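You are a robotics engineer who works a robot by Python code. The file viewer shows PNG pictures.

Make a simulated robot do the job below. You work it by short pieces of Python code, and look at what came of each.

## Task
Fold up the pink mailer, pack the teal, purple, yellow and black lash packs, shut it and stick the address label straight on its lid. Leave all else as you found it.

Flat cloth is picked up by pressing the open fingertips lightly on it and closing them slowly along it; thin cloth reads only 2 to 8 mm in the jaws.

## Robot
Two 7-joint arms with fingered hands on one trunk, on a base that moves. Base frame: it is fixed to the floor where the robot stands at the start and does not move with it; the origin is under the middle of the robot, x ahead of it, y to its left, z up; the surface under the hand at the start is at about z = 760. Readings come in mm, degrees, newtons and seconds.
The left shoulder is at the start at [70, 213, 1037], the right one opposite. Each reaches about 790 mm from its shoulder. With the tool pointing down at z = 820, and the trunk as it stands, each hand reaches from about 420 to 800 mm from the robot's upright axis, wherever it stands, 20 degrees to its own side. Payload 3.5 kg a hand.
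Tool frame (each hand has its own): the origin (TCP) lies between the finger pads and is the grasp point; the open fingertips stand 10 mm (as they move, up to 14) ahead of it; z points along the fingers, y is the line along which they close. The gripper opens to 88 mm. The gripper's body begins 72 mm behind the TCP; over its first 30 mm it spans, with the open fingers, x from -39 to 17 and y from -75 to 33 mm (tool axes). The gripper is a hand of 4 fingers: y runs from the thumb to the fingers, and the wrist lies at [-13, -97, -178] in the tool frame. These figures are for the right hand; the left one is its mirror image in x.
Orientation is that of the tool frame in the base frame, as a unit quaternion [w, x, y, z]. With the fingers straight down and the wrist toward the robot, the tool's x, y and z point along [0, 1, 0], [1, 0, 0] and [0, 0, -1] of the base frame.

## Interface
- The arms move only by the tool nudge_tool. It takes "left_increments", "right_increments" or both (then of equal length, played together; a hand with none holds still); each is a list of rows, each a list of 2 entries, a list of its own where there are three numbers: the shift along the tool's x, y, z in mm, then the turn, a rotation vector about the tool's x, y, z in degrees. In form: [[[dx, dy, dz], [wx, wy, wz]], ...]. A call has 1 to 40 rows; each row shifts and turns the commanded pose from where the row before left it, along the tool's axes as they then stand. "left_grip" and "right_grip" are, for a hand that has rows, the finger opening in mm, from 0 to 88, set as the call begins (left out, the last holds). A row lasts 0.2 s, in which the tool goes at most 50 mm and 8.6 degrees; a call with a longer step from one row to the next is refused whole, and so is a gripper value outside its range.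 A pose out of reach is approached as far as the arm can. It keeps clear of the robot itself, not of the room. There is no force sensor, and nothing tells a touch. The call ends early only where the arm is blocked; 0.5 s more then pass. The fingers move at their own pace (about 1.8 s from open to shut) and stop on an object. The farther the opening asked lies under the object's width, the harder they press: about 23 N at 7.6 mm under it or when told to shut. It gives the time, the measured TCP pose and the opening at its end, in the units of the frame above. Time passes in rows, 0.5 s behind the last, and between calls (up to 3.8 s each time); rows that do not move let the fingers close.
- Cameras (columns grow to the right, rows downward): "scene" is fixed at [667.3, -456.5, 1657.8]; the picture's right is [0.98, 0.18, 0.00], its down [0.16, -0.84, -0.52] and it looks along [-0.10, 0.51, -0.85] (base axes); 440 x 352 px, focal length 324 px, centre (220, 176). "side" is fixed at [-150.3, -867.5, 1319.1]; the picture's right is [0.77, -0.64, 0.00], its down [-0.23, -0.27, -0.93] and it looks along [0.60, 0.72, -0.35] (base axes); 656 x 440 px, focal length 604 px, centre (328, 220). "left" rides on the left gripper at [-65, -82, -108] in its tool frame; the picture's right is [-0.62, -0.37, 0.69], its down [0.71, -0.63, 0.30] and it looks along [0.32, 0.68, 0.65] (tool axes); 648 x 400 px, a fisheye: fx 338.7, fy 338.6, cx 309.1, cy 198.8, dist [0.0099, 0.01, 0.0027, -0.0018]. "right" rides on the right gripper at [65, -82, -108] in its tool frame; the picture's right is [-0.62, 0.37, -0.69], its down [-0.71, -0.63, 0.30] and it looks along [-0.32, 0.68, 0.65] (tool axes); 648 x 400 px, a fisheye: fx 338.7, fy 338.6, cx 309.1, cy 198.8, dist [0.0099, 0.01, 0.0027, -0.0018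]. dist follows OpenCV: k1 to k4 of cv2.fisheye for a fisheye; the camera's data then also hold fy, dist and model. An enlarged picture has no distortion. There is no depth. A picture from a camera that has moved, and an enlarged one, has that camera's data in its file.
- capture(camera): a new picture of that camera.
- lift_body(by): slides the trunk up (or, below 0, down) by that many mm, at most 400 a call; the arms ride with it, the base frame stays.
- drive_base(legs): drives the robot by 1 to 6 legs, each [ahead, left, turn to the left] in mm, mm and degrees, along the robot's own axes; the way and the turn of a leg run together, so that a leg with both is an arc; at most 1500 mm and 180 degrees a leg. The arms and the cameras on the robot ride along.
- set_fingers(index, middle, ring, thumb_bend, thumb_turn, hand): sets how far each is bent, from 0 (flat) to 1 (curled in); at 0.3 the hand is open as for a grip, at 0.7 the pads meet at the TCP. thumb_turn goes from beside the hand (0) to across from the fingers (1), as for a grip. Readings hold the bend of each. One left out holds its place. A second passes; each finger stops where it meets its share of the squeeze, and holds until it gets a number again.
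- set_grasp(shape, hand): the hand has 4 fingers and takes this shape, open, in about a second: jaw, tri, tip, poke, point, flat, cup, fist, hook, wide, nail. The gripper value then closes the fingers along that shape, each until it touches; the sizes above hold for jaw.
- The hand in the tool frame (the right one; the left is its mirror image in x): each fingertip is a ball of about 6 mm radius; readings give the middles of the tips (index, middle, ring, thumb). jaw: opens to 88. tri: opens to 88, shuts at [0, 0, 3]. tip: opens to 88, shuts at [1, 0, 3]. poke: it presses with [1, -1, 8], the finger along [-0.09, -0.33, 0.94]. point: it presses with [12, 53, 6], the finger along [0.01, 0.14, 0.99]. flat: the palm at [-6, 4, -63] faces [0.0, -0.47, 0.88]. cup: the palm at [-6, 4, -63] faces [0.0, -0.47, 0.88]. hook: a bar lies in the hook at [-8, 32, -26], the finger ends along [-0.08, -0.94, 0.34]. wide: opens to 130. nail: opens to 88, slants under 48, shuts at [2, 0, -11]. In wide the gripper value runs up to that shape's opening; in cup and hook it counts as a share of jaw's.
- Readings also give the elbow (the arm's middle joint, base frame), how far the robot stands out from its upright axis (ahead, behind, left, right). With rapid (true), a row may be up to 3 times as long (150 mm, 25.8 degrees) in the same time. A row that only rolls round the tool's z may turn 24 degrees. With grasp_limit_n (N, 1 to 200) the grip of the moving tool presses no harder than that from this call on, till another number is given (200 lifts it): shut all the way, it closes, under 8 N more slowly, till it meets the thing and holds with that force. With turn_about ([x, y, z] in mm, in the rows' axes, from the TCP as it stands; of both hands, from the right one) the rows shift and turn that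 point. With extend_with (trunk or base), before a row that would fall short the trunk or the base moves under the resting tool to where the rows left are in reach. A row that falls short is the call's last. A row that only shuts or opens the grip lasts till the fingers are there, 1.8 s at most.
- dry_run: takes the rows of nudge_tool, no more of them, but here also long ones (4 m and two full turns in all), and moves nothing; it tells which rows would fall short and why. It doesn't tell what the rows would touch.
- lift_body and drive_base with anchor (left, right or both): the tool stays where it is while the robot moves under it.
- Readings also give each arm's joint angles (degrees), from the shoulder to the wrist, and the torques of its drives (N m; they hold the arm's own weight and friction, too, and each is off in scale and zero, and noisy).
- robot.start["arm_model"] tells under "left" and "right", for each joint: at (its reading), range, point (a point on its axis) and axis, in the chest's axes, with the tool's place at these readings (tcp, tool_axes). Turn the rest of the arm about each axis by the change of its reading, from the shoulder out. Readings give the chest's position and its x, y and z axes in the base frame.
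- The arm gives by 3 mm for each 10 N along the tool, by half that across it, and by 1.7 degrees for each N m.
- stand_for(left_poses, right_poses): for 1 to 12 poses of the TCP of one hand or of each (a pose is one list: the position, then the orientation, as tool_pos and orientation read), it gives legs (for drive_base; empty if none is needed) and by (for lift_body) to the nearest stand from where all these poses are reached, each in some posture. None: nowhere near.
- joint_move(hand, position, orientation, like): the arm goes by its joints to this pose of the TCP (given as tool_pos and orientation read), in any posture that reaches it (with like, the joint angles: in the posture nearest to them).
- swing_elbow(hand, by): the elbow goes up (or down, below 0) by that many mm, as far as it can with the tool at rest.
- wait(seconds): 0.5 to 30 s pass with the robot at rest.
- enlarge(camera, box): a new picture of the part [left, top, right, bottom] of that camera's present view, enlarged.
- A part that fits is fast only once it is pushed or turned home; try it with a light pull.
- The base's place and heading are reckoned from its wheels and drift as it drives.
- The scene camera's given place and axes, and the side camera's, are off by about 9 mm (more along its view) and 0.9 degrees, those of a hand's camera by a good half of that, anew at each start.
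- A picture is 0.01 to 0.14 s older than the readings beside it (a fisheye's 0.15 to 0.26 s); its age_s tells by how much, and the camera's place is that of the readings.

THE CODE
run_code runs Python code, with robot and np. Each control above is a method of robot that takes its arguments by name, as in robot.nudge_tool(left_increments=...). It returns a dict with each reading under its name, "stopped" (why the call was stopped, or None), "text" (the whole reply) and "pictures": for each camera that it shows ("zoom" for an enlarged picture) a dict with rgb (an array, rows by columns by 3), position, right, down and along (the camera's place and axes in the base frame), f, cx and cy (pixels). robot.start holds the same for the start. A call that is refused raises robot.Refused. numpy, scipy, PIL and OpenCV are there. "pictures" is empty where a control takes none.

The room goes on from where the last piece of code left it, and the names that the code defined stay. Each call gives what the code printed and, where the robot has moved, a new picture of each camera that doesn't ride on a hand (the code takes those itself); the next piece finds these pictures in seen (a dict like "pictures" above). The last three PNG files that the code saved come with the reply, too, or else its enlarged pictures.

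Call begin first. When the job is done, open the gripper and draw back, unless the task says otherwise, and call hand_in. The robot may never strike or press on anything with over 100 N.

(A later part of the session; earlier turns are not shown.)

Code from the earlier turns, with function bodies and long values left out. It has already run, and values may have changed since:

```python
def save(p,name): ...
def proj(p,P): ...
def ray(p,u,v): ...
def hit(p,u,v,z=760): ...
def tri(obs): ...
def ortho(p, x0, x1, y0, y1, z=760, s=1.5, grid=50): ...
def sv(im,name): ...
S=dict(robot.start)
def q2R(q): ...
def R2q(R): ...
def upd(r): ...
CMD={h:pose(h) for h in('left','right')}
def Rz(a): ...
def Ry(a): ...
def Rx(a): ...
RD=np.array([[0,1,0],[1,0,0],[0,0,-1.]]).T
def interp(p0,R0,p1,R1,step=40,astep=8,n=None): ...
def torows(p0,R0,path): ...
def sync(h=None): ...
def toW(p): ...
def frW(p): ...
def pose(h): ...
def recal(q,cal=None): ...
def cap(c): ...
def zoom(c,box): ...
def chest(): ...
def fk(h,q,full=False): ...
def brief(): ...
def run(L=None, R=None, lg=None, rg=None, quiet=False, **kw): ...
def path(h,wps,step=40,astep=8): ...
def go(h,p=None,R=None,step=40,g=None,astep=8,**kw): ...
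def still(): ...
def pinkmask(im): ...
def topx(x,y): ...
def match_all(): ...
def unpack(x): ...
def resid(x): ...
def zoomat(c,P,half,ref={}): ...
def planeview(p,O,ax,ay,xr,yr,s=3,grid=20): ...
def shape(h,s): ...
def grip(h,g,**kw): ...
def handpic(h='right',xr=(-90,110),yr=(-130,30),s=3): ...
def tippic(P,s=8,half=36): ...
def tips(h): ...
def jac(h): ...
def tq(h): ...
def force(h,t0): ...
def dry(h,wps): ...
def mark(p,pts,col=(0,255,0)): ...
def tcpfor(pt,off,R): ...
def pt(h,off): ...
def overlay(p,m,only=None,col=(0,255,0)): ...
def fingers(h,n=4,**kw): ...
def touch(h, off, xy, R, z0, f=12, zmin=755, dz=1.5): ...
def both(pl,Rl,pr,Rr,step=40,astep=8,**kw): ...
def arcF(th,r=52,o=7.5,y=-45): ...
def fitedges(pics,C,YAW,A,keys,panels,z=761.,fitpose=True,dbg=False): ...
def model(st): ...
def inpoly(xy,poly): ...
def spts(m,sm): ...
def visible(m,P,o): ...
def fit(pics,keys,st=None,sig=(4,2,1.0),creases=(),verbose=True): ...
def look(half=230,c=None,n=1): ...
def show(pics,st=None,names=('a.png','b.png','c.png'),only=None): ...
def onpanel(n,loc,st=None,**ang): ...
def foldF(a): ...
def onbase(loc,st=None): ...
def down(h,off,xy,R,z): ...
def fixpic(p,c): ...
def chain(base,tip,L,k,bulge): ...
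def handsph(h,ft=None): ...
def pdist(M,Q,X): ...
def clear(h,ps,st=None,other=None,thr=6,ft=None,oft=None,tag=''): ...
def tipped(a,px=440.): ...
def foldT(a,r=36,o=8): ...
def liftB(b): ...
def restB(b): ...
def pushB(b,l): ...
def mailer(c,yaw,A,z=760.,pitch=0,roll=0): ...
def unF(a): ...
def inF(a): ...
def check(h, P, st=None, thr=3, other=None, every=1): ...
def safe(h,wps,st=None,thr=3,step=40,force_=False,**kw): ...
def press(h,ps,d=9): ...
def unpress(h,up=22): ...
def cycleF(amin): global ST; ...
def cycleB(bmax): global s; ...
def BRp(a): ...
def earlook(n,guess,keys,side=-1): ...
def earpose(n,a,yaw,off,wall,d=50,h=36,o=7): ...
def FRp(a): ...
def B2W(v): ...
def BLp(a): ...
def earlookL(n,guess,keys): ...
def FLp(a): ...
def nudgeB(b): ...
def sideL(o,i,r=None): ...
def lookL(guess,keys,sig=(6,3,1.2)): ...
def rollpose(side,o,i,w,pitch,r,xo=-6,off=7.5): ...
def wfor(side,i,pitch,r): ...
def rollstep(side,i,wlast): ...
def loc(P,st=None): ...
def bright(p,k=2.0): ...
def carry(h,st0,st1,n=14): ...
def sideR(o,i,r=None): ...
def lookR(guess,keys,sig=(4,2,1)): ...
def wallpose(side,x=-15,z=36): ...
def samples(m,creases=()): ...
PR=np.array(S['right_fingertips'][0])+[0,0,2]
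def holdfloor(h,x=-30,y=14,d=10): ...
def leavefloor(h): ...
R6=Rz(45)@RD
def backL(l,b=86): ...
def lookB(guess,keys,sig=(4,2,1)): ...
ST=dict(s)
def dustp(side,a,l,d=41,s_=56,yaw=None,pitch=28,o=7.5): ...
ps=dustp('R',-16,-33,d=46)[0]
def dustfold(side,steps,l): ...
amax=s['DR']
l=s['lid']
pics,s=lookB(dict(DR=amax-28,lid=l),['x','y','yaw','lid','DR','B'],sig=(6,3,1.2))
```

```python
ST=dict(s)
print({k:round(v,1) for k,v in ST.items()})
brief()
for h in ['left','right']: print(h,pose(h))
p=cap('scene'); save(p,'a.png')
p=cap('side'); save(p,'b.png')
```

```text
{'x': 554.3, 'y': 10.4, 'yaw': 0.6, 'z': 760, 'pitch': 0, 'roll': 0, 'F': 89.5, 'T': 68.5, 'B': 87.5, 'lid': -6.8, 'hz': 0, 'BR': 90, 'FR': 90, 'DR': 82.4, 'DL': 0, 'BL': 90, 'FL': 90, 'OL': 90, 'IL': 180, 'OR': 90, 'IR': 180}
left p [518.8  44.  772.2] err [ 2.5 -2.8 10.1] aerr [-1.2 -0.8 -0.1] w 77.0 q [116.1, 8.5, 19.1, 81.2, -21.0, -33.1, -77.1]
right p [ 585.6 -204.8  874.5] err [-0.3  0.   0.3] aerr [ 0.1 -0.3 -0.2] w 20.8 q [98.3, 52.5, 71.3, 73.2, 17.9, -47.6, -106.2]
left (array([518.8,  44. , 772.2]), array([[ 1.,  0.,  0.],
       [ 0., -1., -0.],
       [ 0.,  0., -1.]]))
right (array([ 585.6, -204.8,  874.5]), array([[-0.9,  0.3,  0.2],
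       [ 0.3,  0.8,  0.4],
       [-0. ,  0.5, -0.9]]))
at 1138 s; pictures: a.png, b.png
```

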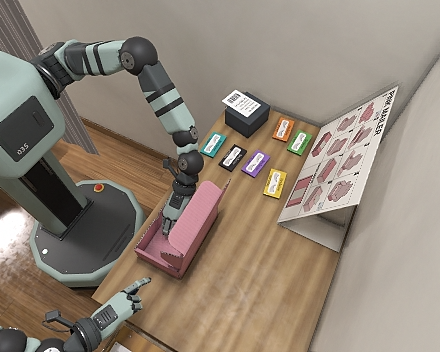

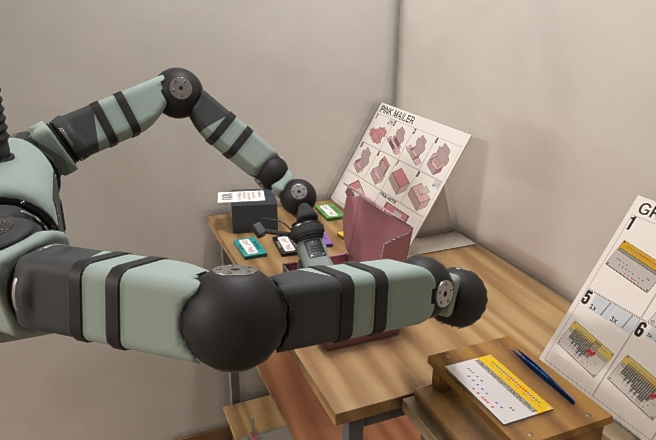

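```python
p=zoom('side',[325,95,475,275]); save(p,'a.png')
p=zoom('scene',[270,80,400,230]); save(p,'b.png')
p=zoomat('scene',onbase([30,0,90]),190); save(p,'c.png')
print(R6, PR)
```

```text
[[-0.7  0.7  0. ]
 [ 0.7  0.7  0. ]
 [ 0.   0.  -1. ]] [11.8 53.1  1.7]
at 1138 s; pictures: a.png, b.png, c.png
```

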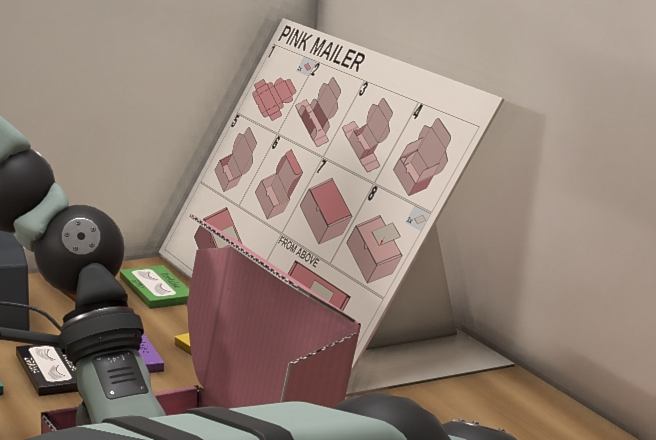

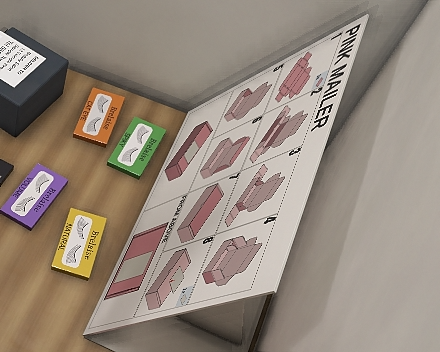

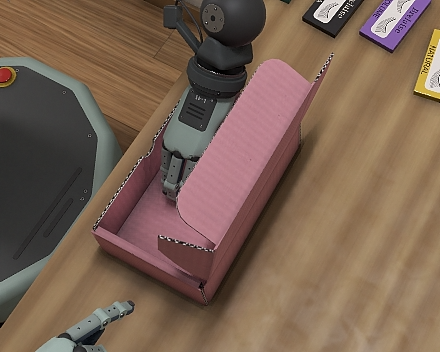

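```python
leavefloor('left'); brief()
R=Rz(90+ST['yaw'])@RD
safe('right',[(CMD['right'][0]+[-50,0,20],R,20)])
shape('right','jaw'); upd(robot.wait(seconds=2)); print(S['right_fingertips'])
safe('left',[(CMD['left'][0]+[0,70,10],None,25)])
brief()
pics,s=lookB({},['x','y','yaw','lid','DR','T']); ST=dict(s); show(pics[:2],s)
```

```text
left p [496.  157.8 866.3] err [ 1.5  3.2 -0.7] aerr [-0.1 -0.  -0. ] w 82.6 q [135.9, 21.4, 9.9, 92.1, -21.2, -46.5, -81.6]
right p [ 584.6 -203.3  874.9] err [-1.3  1.6  0.7] aerr [ 0.1 -0.2 -0.2] w 20.8 q [99.0, 52.8, 71.4, 73.6, 18.4, -47.7, -105.9]
[[4.6, 51.0, 1.5], [-9.3, 49.3, 3.1], [-23.6, 51.1, 0.2], [0.3, -50.3, 0.9]]
left p [495.2 225.2 876. ] err [ 0.6  0.6 -1. ] aerr [-0.1 -0.  -0. ] w 82.6 q [138.1, 27.1, 3.6, 88.6, -23.3, -54.3, -85.7]
right p [ 534.3 -201.7  896.5] err [-1.6  3.2  2.3] aerr [-0.1 -0.   0.1] w 81.7 q [123.6, 35.2, 46.0, 73.6, 38.1, -59.3, -120.7]
{'x': 554.3, 'y': 11.2, 'yaw': 0.8, 'lid': -7.2, 'DR': 78.7, 'T': 67.4} score 1076
at 1148 s; pictures: scene, side, a.png, b.png
```

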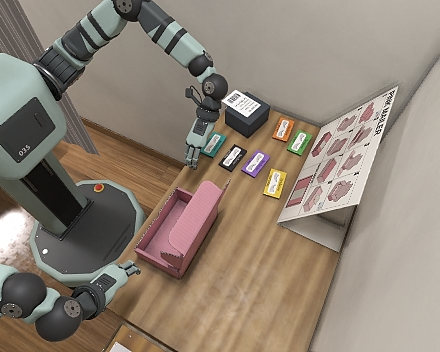

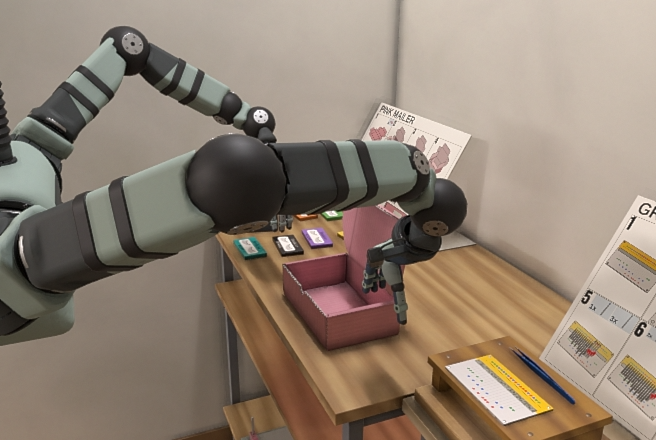

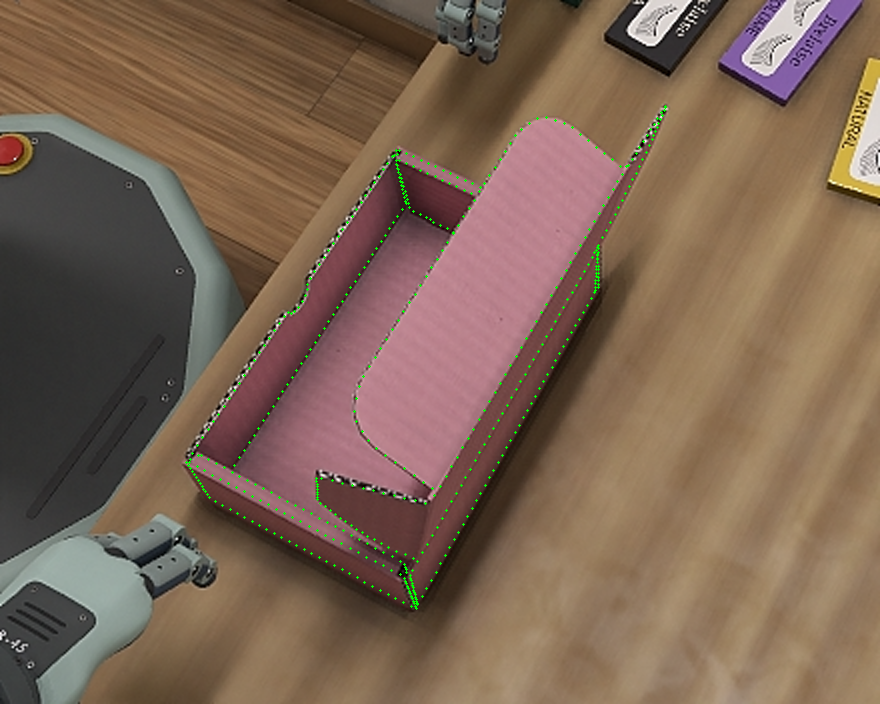

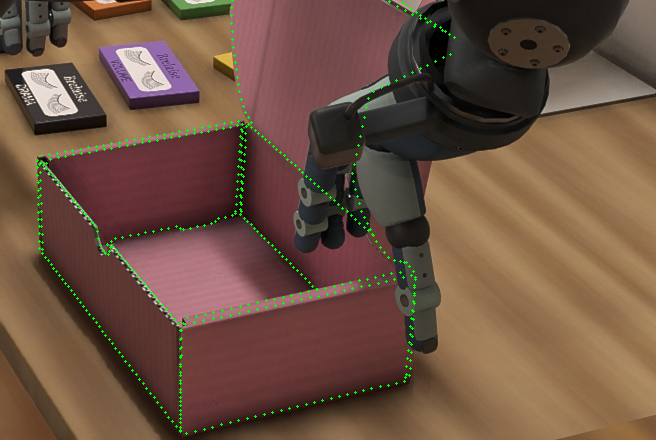

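```python
safe('right',[(CMD['right'][0]+[-35,40,0],None,20)])
holdfloor('right'); brief()
shape('left','point'); upd(robot.wait(seconds=2)); fingers('left',thumb_turn=1,thumb_bend=1,n=1); upd(robot.wait(seconds=1.5)); print(S['left_fingertips'])
PL=np.array(S['left_fingertips'][0])+[0,0,2]
def lidback(h,l,b=86,x=100,y=75,yaw=45,pitch=30,o=7.5):
    sg=1 if h=='left' else -1; st=dict(ST,B=b,lid=l); R=Rz(-yaw*sg+ST['yaw'])@Ry(-pitch)@RD
    return (tcpfor(onpanel('lid',[x,y*sg,o],st),PL if sg>0 else PR,R),R),st
print(onpanel('lid',[100,75,7.5]),onpanel('DL',[11,-107,7.5]),onpanel('DL',[11,-20,7.5]))
for x,y,yaw,pitch in [(100,108,45,0),(100,108,45,30),(90,85,45,30),(90,80,50,40)]:
  for l in(0,-20,-47):
    ps,st=lidback('left',l,x=x,y=y,yaw=yaw,pitch=pitch); clear('left',ps,st,tag=str((x,y,yaw,pitch,l,ps[0].round())))
```

```text
right press [-1.5 -2.1 14.9] [769.3 768.8 770.9 767.7]
left p [493.9 226.3 878.3] err [-0.6  1.7  1.3] aerr [-0.1 -0.  -0. ] w 82.6 q [137.7, 27.0, 3.6, 88.4, -23.3, -54.1, -85.8]
right p [514.4 -25.7 769.9] err [-1.1 -1.1  7.8] aerr [ 1.1 -0.5  0.6] w 80.5 q [103.2, 21.7, 57.9, 79.8, 26.8, -32.8, -106.4]
left [0.28, 1.0, 1.0, 1.0, 0.92] [[-11.3, 51.9, 2.6], [8.0, -6.3, -47.6], [21.8, -8.0, -51.5], [-9.3, 27.4, -26.5]]
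[[-11.0, 52.1, 0.4], [8.0, -6.3, -47.6], [21.8, -8.0, -51.5], [-9.0, 28.6, -24.8]]
[632.   87.3 923.3] [632.7 120.3 930.2] [618.  120.1 844.4]
(100, 108, 45, 0, 0, array([594., 164., 926.])) left lid:idx1 3,idx2 4 | DL:idx1 -3,idx2 -2
(100, 108, 45, 0, -20, array([628., 165., 920.])) left lid:idx2 6 | DL:idx2 -0,idx1 3
(100, 108, 45, 0, -47, array([667., 165., 895.])) left lid:idx2 6 | DL:idx2 -0
(100, 108, 45, 30, 0, array([598., 160., 900.])) left lid:idx2 6 | DL:idx2 -0,idx1 3
(100, 108, 45, 30, -20, array([632., 161., 894.])) left lid:idx2 6 | DL:idx2 -0
(100, 108, 45, 30, -47, array([671., 161., 868.])) left lid:idx2 6 | DL:idx2 -0
(90, 85, 45, 30, 0, array([597., 137., 890.])) left lid:idx2 0,idx1 3 | DL:idx1 5,idx2 6
(90, 85, 45, 30, -20, array([628., 138., 885.])) left lid:idx2 -0
(90, 85, 45, 30, -47, array([664., 138., 862.])) left lid:idx2 0
(90, 80, 50, 40, 0, array([604., 131., 882.])) left lid:idx2 -0,idx1 4 | DL:rng0 5,rng1 5
(90, 80, 50, 40, -20, array([635., 131., 877.])) left lid:idx2 -0 | DL:rng0 5,rng1 5
(90, 80, 50, 40, -47, array([671., 132., 854.])) left lid:idx2 -0 | DL:rng1 4,rng0 4,rng2 4
at 1163 s; pictures: scene, side
```

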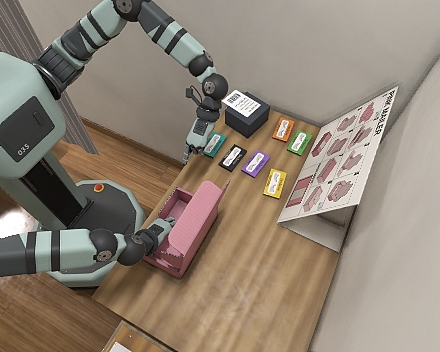

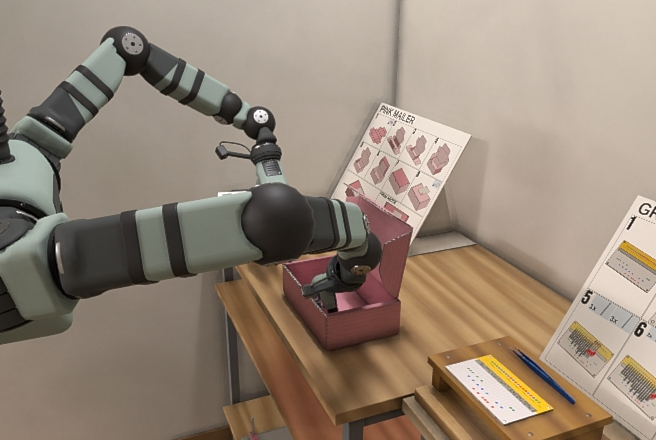

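```python
kw=dict(x=90,y=85,yaw=45,pitch=30)
ps,st=lidback('left',8,**kw)
safe('left',[(ps[0]+[-25,40,0],ps[1],25),(ps[0],ps[1],10)])
P=[lidback('left',l,**kw)[0] for l in np.arange(5,-47.1,-3.25)]
for q in P[::4]: clear('left',q,dict(ST,lid=-47),tag='',thr=-100)
dry('left',P)
run(L=P)
pics,s=lookB({'lid':-45,'B':85},['x','y','yaw','B','lid'])
run(L=[lidback('left',l,**kw)[0] for l in np.arange(-44,-10,3.)],quiet=True)
pics,s=lookB({'lid':-31,'B':86},['x','y','yaw','B','lid','DR','T']); show(pics[:2],s)
```

```text
left 
 left 
 left 
 left 
 left 
every row is in reach
left fingertips at the last pose, as now bent (base frame): [[648.0, -83.0, 887.0], [629.0, -7.0, 900.0], [638.0, 2.0, 902.0], [633.0, -52.0, 898.0]]
left p [663.6 139.3 863.4] err [-0.2  1.   1.6] aerr [-0.4 -0.3  0. ] w 20.7 q [113.6, 29.2, 25.5, 75.3, -26.6, -8.5, -59.0]
right p [513.6 -24.6 772.4] err [-1.9  0.  10.3] aerr [ 1.2 -0.3  0.6] w 77.9 q [103.3, 21.8, 57.9, 79.9, 26.8, -32.9, -106.4]
{'x': 556.1, 'y': 11.7, 'yaw': 0.4, 'B': 86.0, 'lid': -43.6} score 1029
{'x': 555.7, 'y': 11.5, 'yaw': 0.3, 'B': 89.7, 'lid': -31.3, 'DR': 79.5, 'T': 65.2} score 970
at 1176 s; pictures: scene, side, a.png, b.png
```

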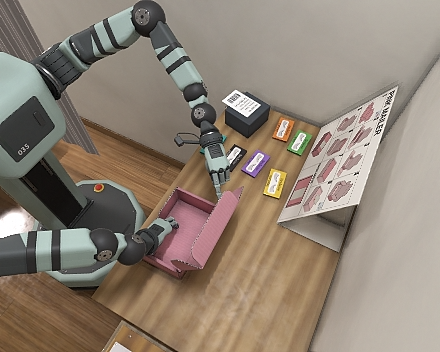

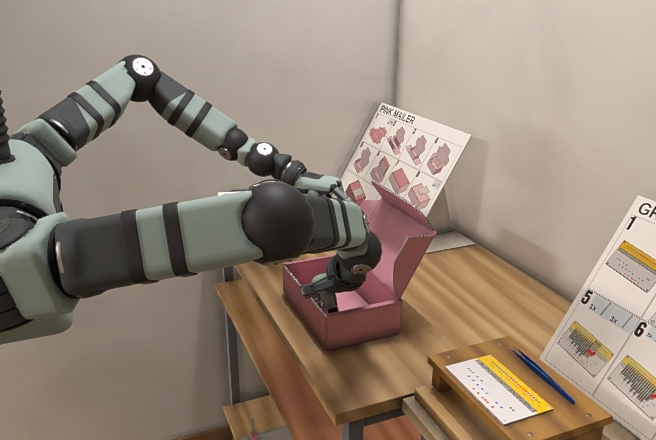

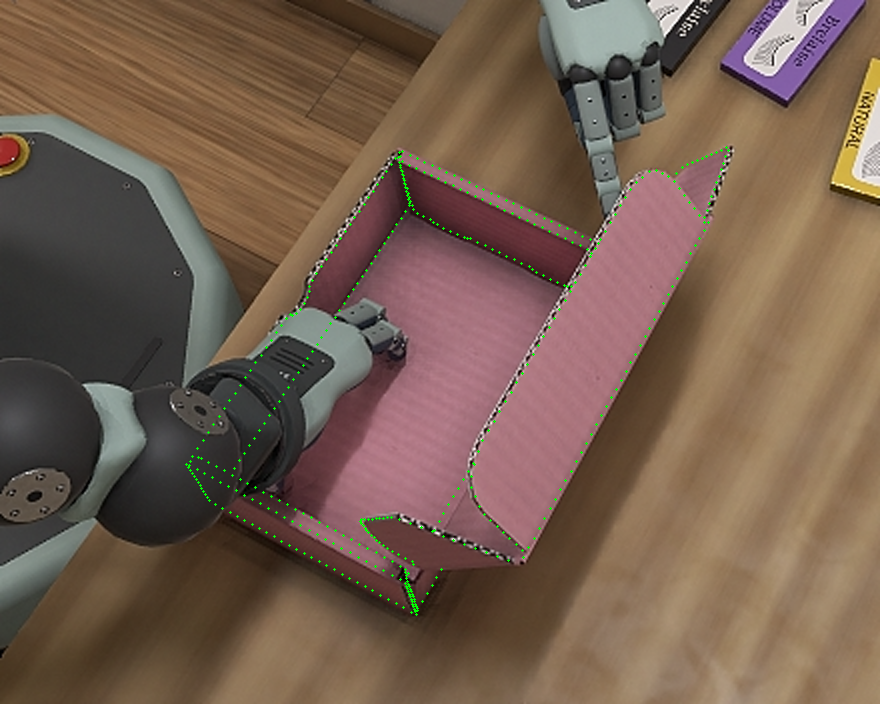

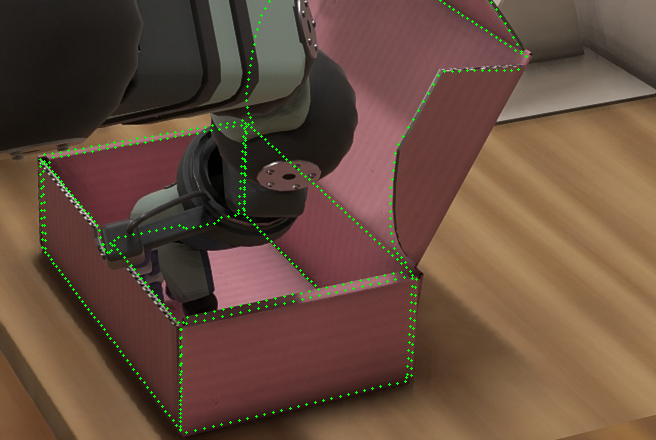

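```python
ST=dict(s); l=ST['lid']
ps,st=dustp('L',-16,l-2,d=46)
print(ps[0], ps[0]+ps[1]@PL)
for a in [-16,0,28,56,80,103,112]:
    q,st=dustp('L',a,l+a*0.2); clear('left',q,st,tag=str((a,q[0].round())))
p0=CMD['left'][0]
wps=[(p0+[-8,85,5],None,20),(ps[0]+[-5,35,0],ps[1],15),(ps[0],ps[1],8)]
print(check('left',path('left',wps,8,4),None,4))
dry('left',[(w[0],ps[1]) for w in wps]+[dustp('L',a,l+a*0.2)[0] for a in (0,28,56,80,112)])
```

```text
[663.8 196.6 833.1] [674.8 149.5 855.4]
(-16, array([663., 192., 833.])) left DL:idx1 -4,idx2 -3,idx0 5
(0, array([652., 197., 841.])) left DL:idx1 -7,idx2 -2,idx0 2
(28, array([626., 197., 857.])) left DL:idx1 -5,idx2 -4,idx0 5
(56, array([607., 186., 864.])) left DL:idx2 -1,idx1 -0
(80, array([590., 171., 866.])) left DL:idx2 -1,idx1 3
(103, array([580., 154., 864.])) left DL:idx2 -1,idx1 4
(112, array([578., 147., 863.])) left DL:idx2 -1,idx1 5
{'DL': (0, 'idx0', 15)}
every row is in reach
left fingertips at the last pose, as now bent (base frame): [[553.0, -52.0, 886.0], [558.0, 26.0, 902.0], [570.0, 32.0, 904.0], [549.0, -18.0, 899.0]]
at 1178 s; pictures: scene, side
```

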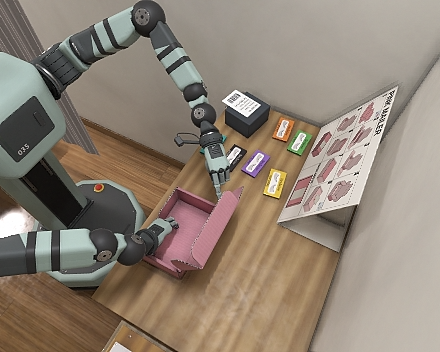

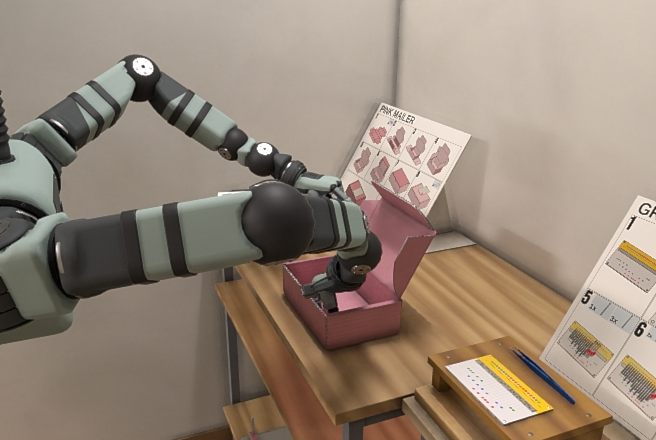

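```python
wps=[(p0+[-8,95,5],None,20),(ps[0]+[-3,42,0],ps[1],15),(ps[0],ps[1],8)]
safe('left',wps,thr=-1)
pics,s=dustfold('L',[0,14,28,42,56],l); show(pics[:2],s)
```

```text
{'x': 555.7, 'y': 11.9, 'yaw': 0.4, 'lid': -25.6, 'DL': 3.5} score 1037
   cmd 0 -27.3 [-10.8, 53.1, -0.2]
{'x': 555.5, 'y': 11.7, 'yaw': 0.5, 'lid': -18.8, 'DL': 12.8} score 1075
   cmd 14 -21.55 [-11.0, 52.4, 1.6]
{'x': 555.7, 'y': 11.3, 'yaw': 0.5, 'lid': -11.8, 'DL': 23.6} score 1192
   cmd 28 -14.84 [-10.2, 52.1, 0.3]
{'x': 555.1, 'y': 11.2, 'yaw': 0.5, 'lid': -8.8, 'DL': 33.4} score 1201
   cmd 42 -11.84 [-10.2, 52.1, 0.3]
{'x': 554.8, 'y': 11.2, 'yaw': 0.6, 'lid': -5.1, 'DL': 46.6} score 1193
   cmd 56 -8.84 [-10.4, 50.7, 2.3]
at 1200 s; pictures: scene, side, a.png, b.png
```

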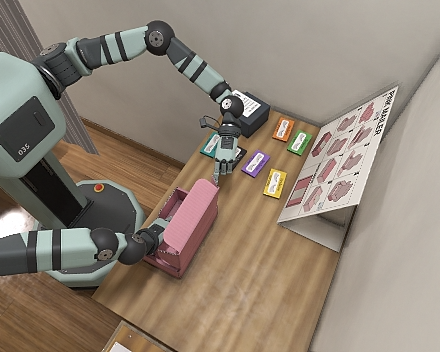

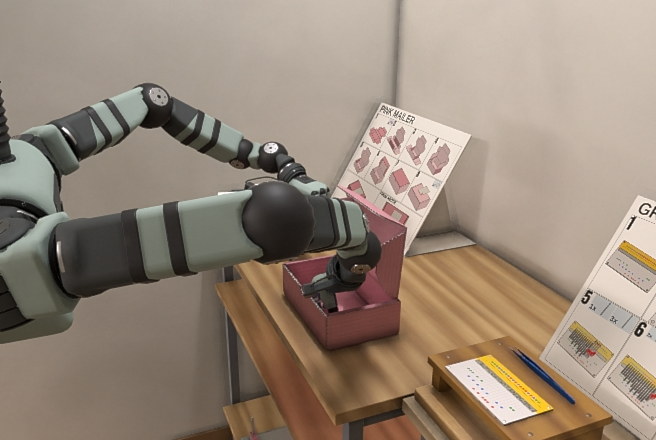

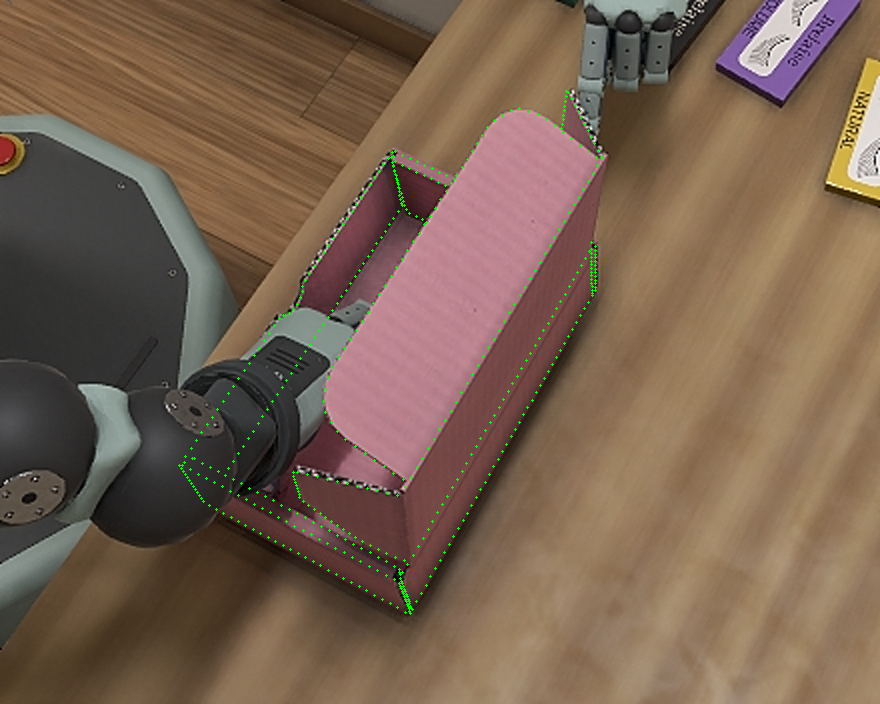

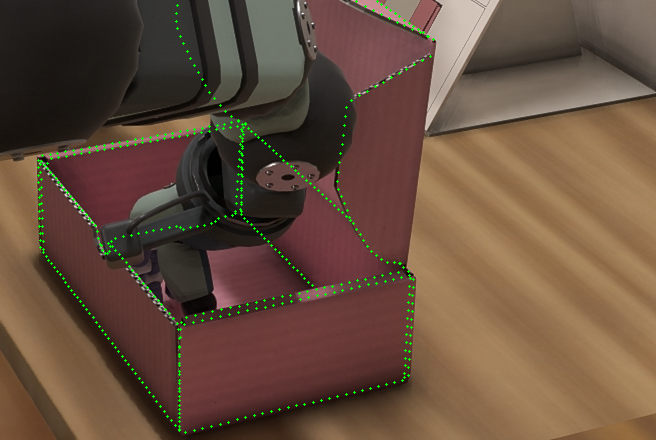

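```python
pics,s=dustfold('L',[68,80,92,103,113],s['lid']); show(pics[:2],s); save(pics[3],'c.png')
```

```text
{'x': 555.0, 'y': 11.3, 'yaw': 0.7, 'lid': -3.6, 'DL': 60.6} score 1246
   cmd 68 -7.07 [-10.4, 50.7, 2.3]
{'x': 555.4, 'y': 11.3, 'yaw': 0.7, 'lid': -2.9, 'DL': 73.3} score 1196
   cmd 80 -5.57 [-10.3, 52.2, 2.1]
{'x': 555.7, 'y': 12.2, 'yaw': 0.5, 'lid': -2.9, 'DL': 87.9} score 1168
   cmd 92 -4.9399999999999995 [-10.6, 52.2, 1.0]
{'x': 555.7, 'y': 11.7, 'yaw': 0.5, 'lid': -4.2, 'DL': 97.8} score 1176
   cmd 103 -4.87 [-10.0, 51.1, 2.0]
{'x': 555.7, 'y': 11.3, 'yaw': 0.4, 'lid': -6.6, 'DL': 108.2} score 1197
   cmd 113 -6.23 [-10.0, 51.1, 2.0]
at 1211 s; pictures: scene, side, a.png, b.png, c.png
```

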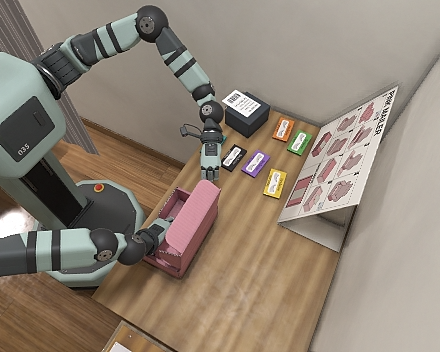

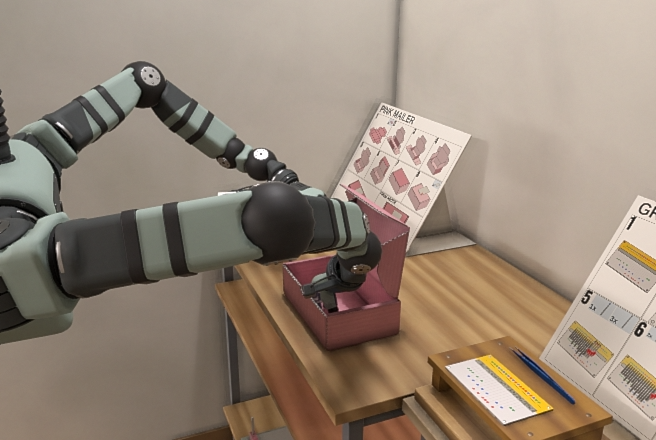

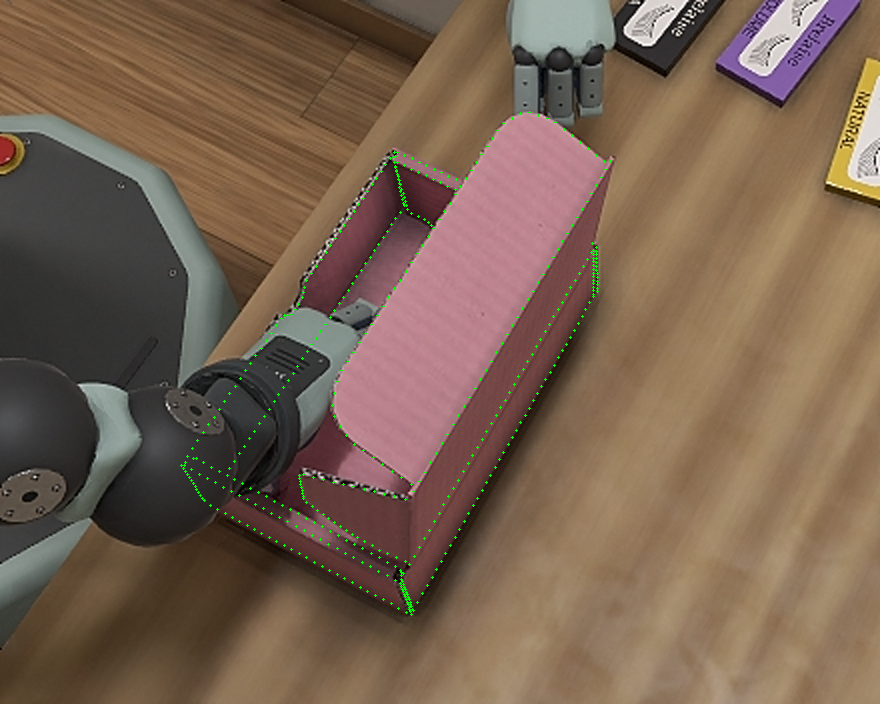

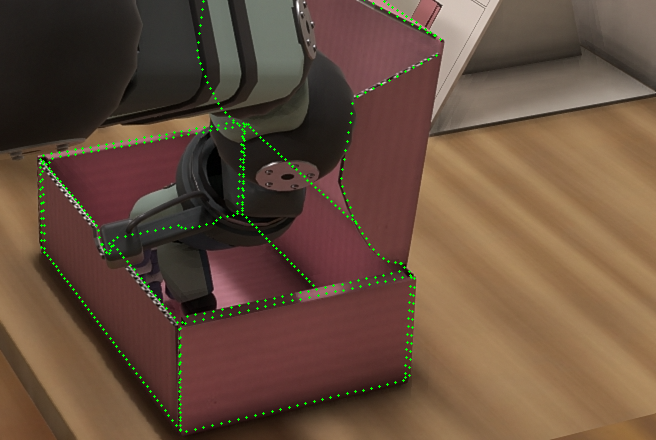

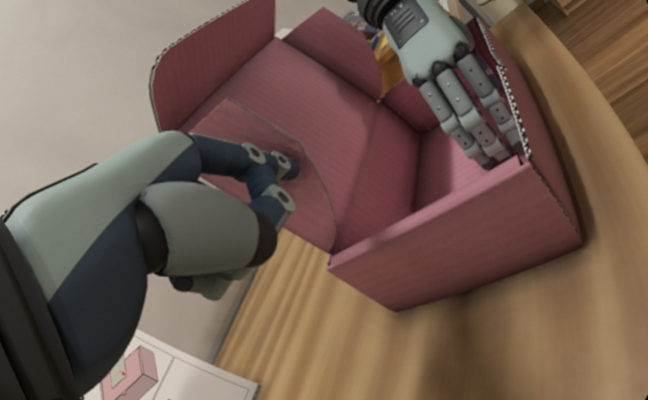

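```python
l=s['lid']
P=[dustp('L',a,l)[0] for a in (105,96,88,80,72)]
run(L=P,quiet=True)
go('left',CMD['left'][0]+[-10,35,5],step=8,quiet=True)
pics,s=lookB({'lid':l,'DL':82},['x','y','yaw','B','lid','DL','DR','T']); ST=dict(s); show(pics[:2],s)
for x,y,yaw,pitch in [(90,70,10,40),(90,70,20,40),(90,65,20,55),(80,65,25,45),(90,70,0,50)]:
  for l_ in(10,-20,-47):
    ps,st=lidback('left',l_,b=88,x=x,y=y,yaw=yaw,pitch=pitch); st['lid']=min(l_,-6); clear('left',ps,st,tag=str((x,y,yaw,pitch,l_,ps[0].round())))
```

```text
{'x': 555.2, 'y': 11.2, 'yaw': 0.5, 'B': 87.5, 'lid': -6.4, 'DL': 78.2, 'DR': 82.3, 'T': 65.8} score 1005
(90, 70, 10, 40, 10, array([564.,  99., 880.])) left 
(90, 70, 10, 40, -20, array([611., 100., 878.])) left lid:idx2 -1 | DL:rng0 -5,rng1 -5,mid1 2
(90, 70, 10, 40, -47, array([647., 100., 857.])) left lid:idx2 -1 | DL:rng0 -4,rng1 -3,mid1 -3
(90, 70, 20, 40, 10, array([568., 106., 880.])) left DL:mid0 5,mid1 5
(90, 70, 20, 40, -20, array([615., 106., 878.])) left lid:idx2 -1 | DL:mid1 -7,mid2 -7,mid0 -5
(90, 70, 20, 40, -47, array([651., 107., 857.])) left lid:idx2 -1 | DL:mid1 -7,mid0 -7,mid2 -3
(90, 65, 20, 55, 10, array([577.,  98., 870.])) left DL:rng0 1,rng1 1
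(90, 65, 20, 55, -20, array([624.,  98., 868.])) left lid:idx2 -1 | DL:mid2 -5,mid1 -5,mid0 -3
(90, 65, 20, 55, -47, array([660.,  98., 847.])) left F:cam 1 | lid:idx2 -0 | DL:mid1 -7,mid2 -6,mid0 -6
(80, 65, 25, 45, 10, array([574., 103., 866.])) left DL:rng0 -1,rng1 -1,mid0 2
(80, 65, 25, 45, -20, array([616., 103., 865.])) left lid:idx2 -1 | DL:mid1 -7,mid2 -6,mid0 -6
(80, 65, 25, 45, -47, array([648., 103., 846.])) left lid:idx2 -0 | DL:mid1 -7,mid0 -7,mid2 -2
(90, 70, 0, 50, 10, array([568.,  92., 873.])) left 
(90, 70, 0, 50, -20, array([615.,  93., 871.])) left lid:idx2 -1 | DL:rng0 -3,rng1 -3,rng2 6
(90, 70, 0, 50, -47, array([651.,  93., 850.])) left lid:idx2 -0 | DL:rng0 -6,rng1 -6,rng2 -5 | HANDS cam-palm 6
at 1217 s; pictures: scene, side, a.png, b.png
```

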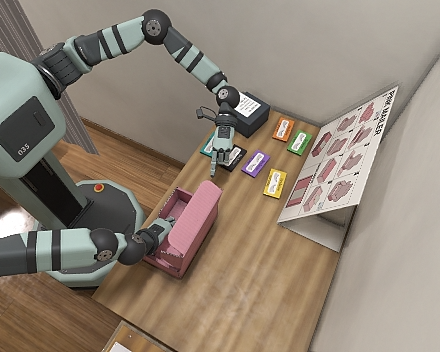

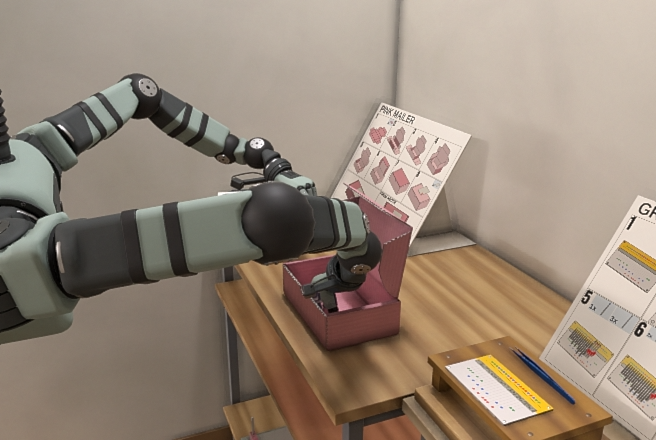

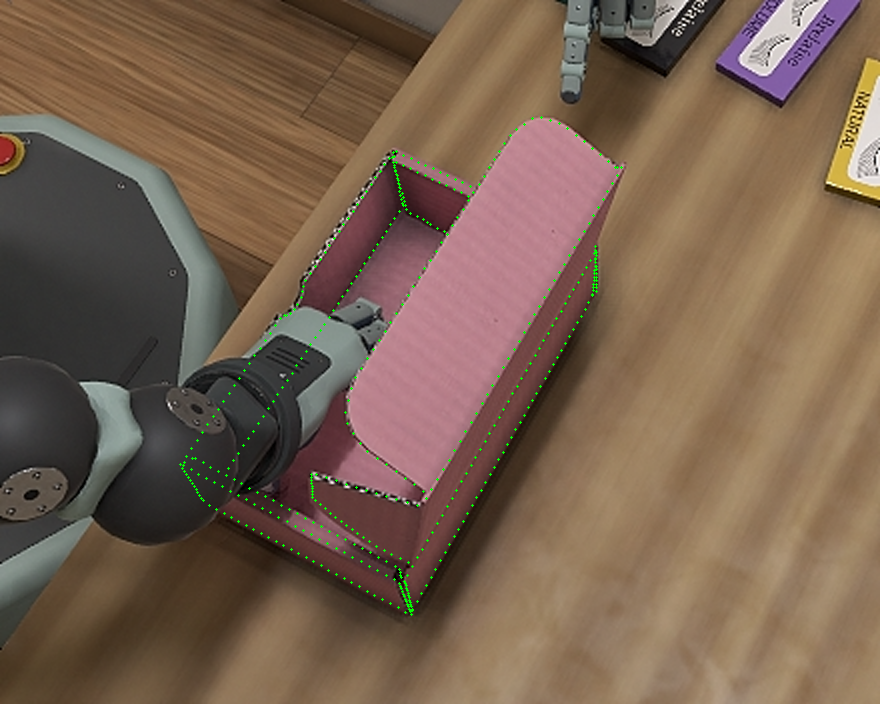

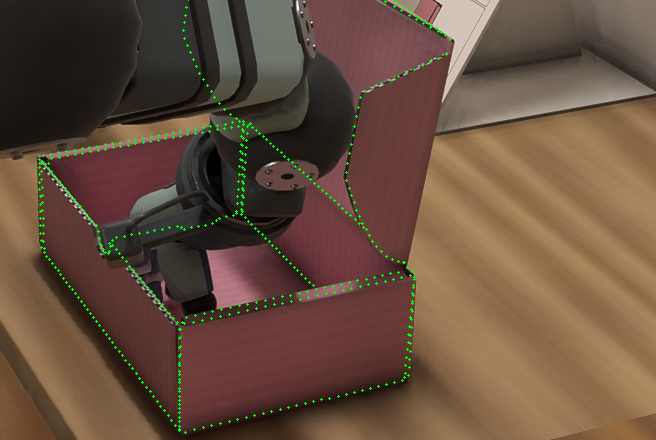

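```python
m=model(ST); print(np.round(m['DL'][1],1)); print(np.round(m['T'][1],1)); print(np.round(m['F'][1],1)); print(np.round(m['lid'][1],1))
for x,y,yaw,pitch in [(90,50,10,30),(90,45,20,30),(100,40,25,30),(100,45,15,20),(100,35,35,30)]:
  for l_ in(10,-20,-47):
    ps,st=lidback('left',l_,b=88,x=x,y=y,yaw=yaw,pitch=pitch); st['lid']=min(l_,-6); clear('left',ps,st,tag=str((x,y,yaw,pitch,l_,ps[0].round())))
```

```text
[[624.  108.8 825.4]
 [611.  111.6 831.5]
 [600.9 113.9 843.2]
 [589.3 116.9 864.2]
 [580.2 119.5 887.9]
 [587.3 119.6 933.4]
 [642.5 108.9 944. ]]
[[645.1 -80.6 950.9]
 [614.1 -80.8 971.1]
 [602.4 -75.4 978.8]
 [597.2 -60.4 982.1]
 [596.1  83.6 982.1]
 [601.   98.6 978.8]
 [612.6 104.2 971.1]
 [643.6 104.4 950.9]]
[[487.8 115.7 760. ]
 [487.3 115.7 822.5]
 [488.   21.2 822.5]
 [488.1  18.2 815. ]
 [488.2  10.7 812. ]
 [488.2   3.2 815. ]
 [488.2   0.2 822.5]
 [489.  -94.3 822.5]
 [489.5 -94.3 760. ]]
[[625.2 -85.2 823.4]
 [645.1 -85.1 950.9]
 [643.6 108.9 950.9]
 [623.6 108.8 823.4]]
(90, 50, 10, 30, 10, array([560.,  80., 888.])) left 
(90, 50, 10, 30, -20, array([606.,  81., 886.])) left lid:idx2 -1
(90, 50, 10, 30, -47, array([643.,  81., 864.])) left lid:idx2 -1 | DL:rng1 6
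(90, 45, 20, 30, 10, array([564.,  82., 888.])) left 
(90, 45, 20, 30, -20, array([610.,  83., 886.])) left lid:idx2 -1 | DL:rng1 3,rng2 4,rng0 5
(90, 45, 20, 30, -47, array([647.,  83., 864.])) left lid:idx2 -1 | DL:rng1 -0,rng2 -0,rng0 5
(100, 40, 25, 30, 10, array([565.,  81., 897.])) left 
(100, 40, 25, 30, -20, array([616.,  81., 895.])) left lid:idx2 -1 | DL:rng1 2,rng2 3
(100, 40, 25, 30, -47, array([657.,  82., 871.])) left lid:idx2 -1 | DL:rng2 -1,rng1 -1,palm 5
(100, 45, 15, 20, 10, array([557.,  80., 906.])) left 
(100, 45, 15, 20, -20, array([609.,  80., 903.])) left lid:idx2 -1
(100, 45, 15, 20, -47, array([649.,  80., 879.])) left lid:idx2 -1
(100, 35, 35, 30, 10, array([570.,  82., 897.])) left 
(100, 35, 35, 30, -20, array([622.,  82., 895.])) left lid:idx2 -1 | DL:rng2 -5,rng1 -3,rng0 6
(100, 35, 35, 30, -47, array([662.,  83., 871.])) left lid:idx2 -1 | DL:rng2 -7,rng1 -5,palm -2
at 1217 s; pictures: none, as the robot has not moved
```

```python
kw=dict(x=100,y=45,yaw=15,pitch=20,b=88)
ps,st=lidback('left',12,**kw)
p0=CMD['left'][0]
wps=[(np.array([505,185,895.]),Rz(-40)@Ry(-20)@RD,20),(np.array([490,95,905.]),ps[1],20),(ps[0],ps[1],12)]
print(check('left',path('left',wps,8,4),None,8))
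P=[lidback('left',l,**kw)[0] for l in np.arange(8,-48.1,-3.5)]
dry('left',[(w[0],w[1]) for w in wps]+P[::4])
safe('left',wps)
run(L=P)
pics,s=lookB({'lid':-45,'B':86},['x','y','yaw','B','lid'])
run(L=[lidback('left',l,**kw)[0] for l in np.arange(-44,-10,3.)],quiet=True)
pics,s=lookB({'lid':-31,'B':88},['x','y','yaw','B','lid','DR','DL','T']); show(pics[:2],s); ST=dict(s)
```

```text
{}
every row is in reach
left fingertips at the last pose, as now bent (base frame): [[642.0, -123.0, 895.0], [590.0, -69.0, 921.0], [594.0, -56.0, 924.0], [615.0, -105.0, 912.0]]
left p [648.7  83.4 877.7] err [-1.2  2.9 -0.2] aerr [-0.3 -0.4 -0.1] w 20.8 q [131.9, 0.5, 15.6, 91.6, 2.7, 16.0, -11.5]
right p [514.2 -23.6 771.3] err [-1.3  1.   9.2] aerr [ 1.2 -0.5  0.6] w 78.9 q [103.3, 21.5, 57.9, 79.7, 26.9, -32.8, -106.3]
{'x': 555.5, 'y': 10.8, 'yaw': 0.3, 'B': 85.3, 'lid': -42.7} score 1028
{'x': 555.9, 'y': 11.5, 'yaw': 0.5, 'B': 86.5, 'lid': -26.1, 'DR': 81.4, 'DL': 79.8, 'T': 65.7} score 990
at 1232 s; pictures: scene, side, a.png, b.png
```

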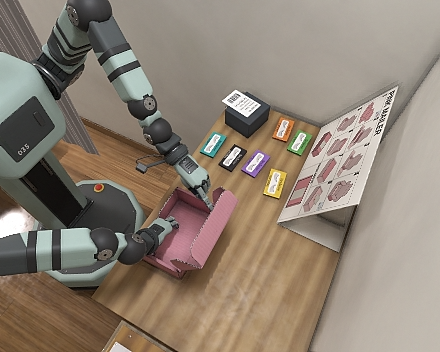

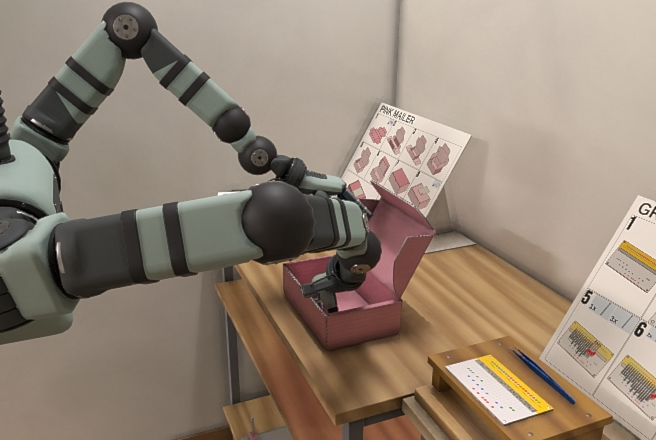

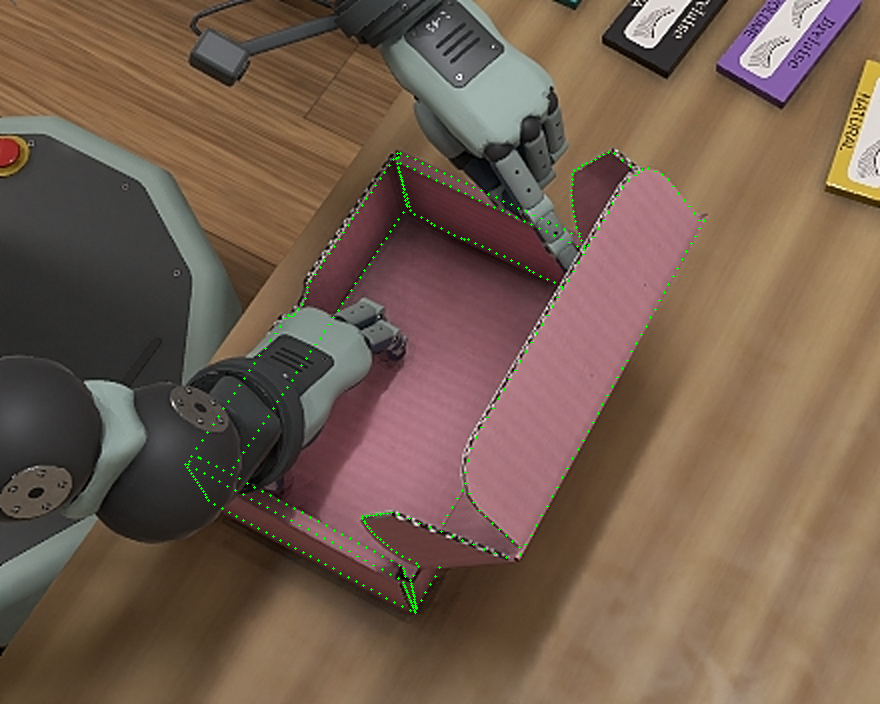

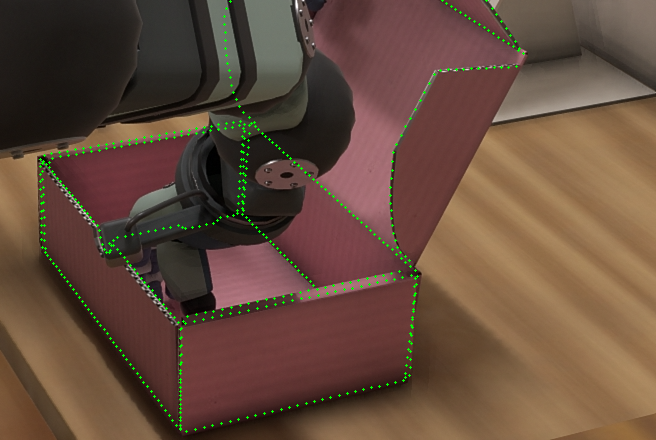

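```python
safe('left',[(np.array([520,95,915.]),None,15),(np.array([500,200,915.]),RD,25)])
leavefloor('right')
safe('right',[(CMD['right'][0]+[0,-60,15],None,25)])
shape('left','jaw'); upd(robot.wait(seconds=2)); brief()
pics,s=lookB({},['x','y','yaw','B','lid','DR','DL','T']); ST=dict(s)
p1=zoomat('scene',[610,330,770],170); save(p1,'a.png')
sv(ortho(p1,420,800,220,440,z=772,s=2.5),'b.png')
p2=zoomat('side',[610,330,770],110); save(p2,'c.png')
```

```text
left p [499.7 202.  915.2] err [-0.3  2.   0.2] aerr [-0.4 -0.1 -0.1] w 80.6 q [159.2, 9.6, 8.1, 119.3, 11.6, -2.9, -4.2]
right p [ 496.2 -197.7  882.4] err [ 1.6 -0.9  1.8] aerr [0. 0. 0.] w 82.0 q [125.4, 42.2, 48.5, 86.9, 39.6, -51.3, -119.1]
{'x': 555.7, 'y': 11.3, 'yaw': 0.4, 'B': 86.4, 'lid': -26.0, 'DR': 81.5, 'DL': 79.5, 'T': 66.0} score 982
at 1249 s; pictures: scene, side, a.png, b.png, c.png
```

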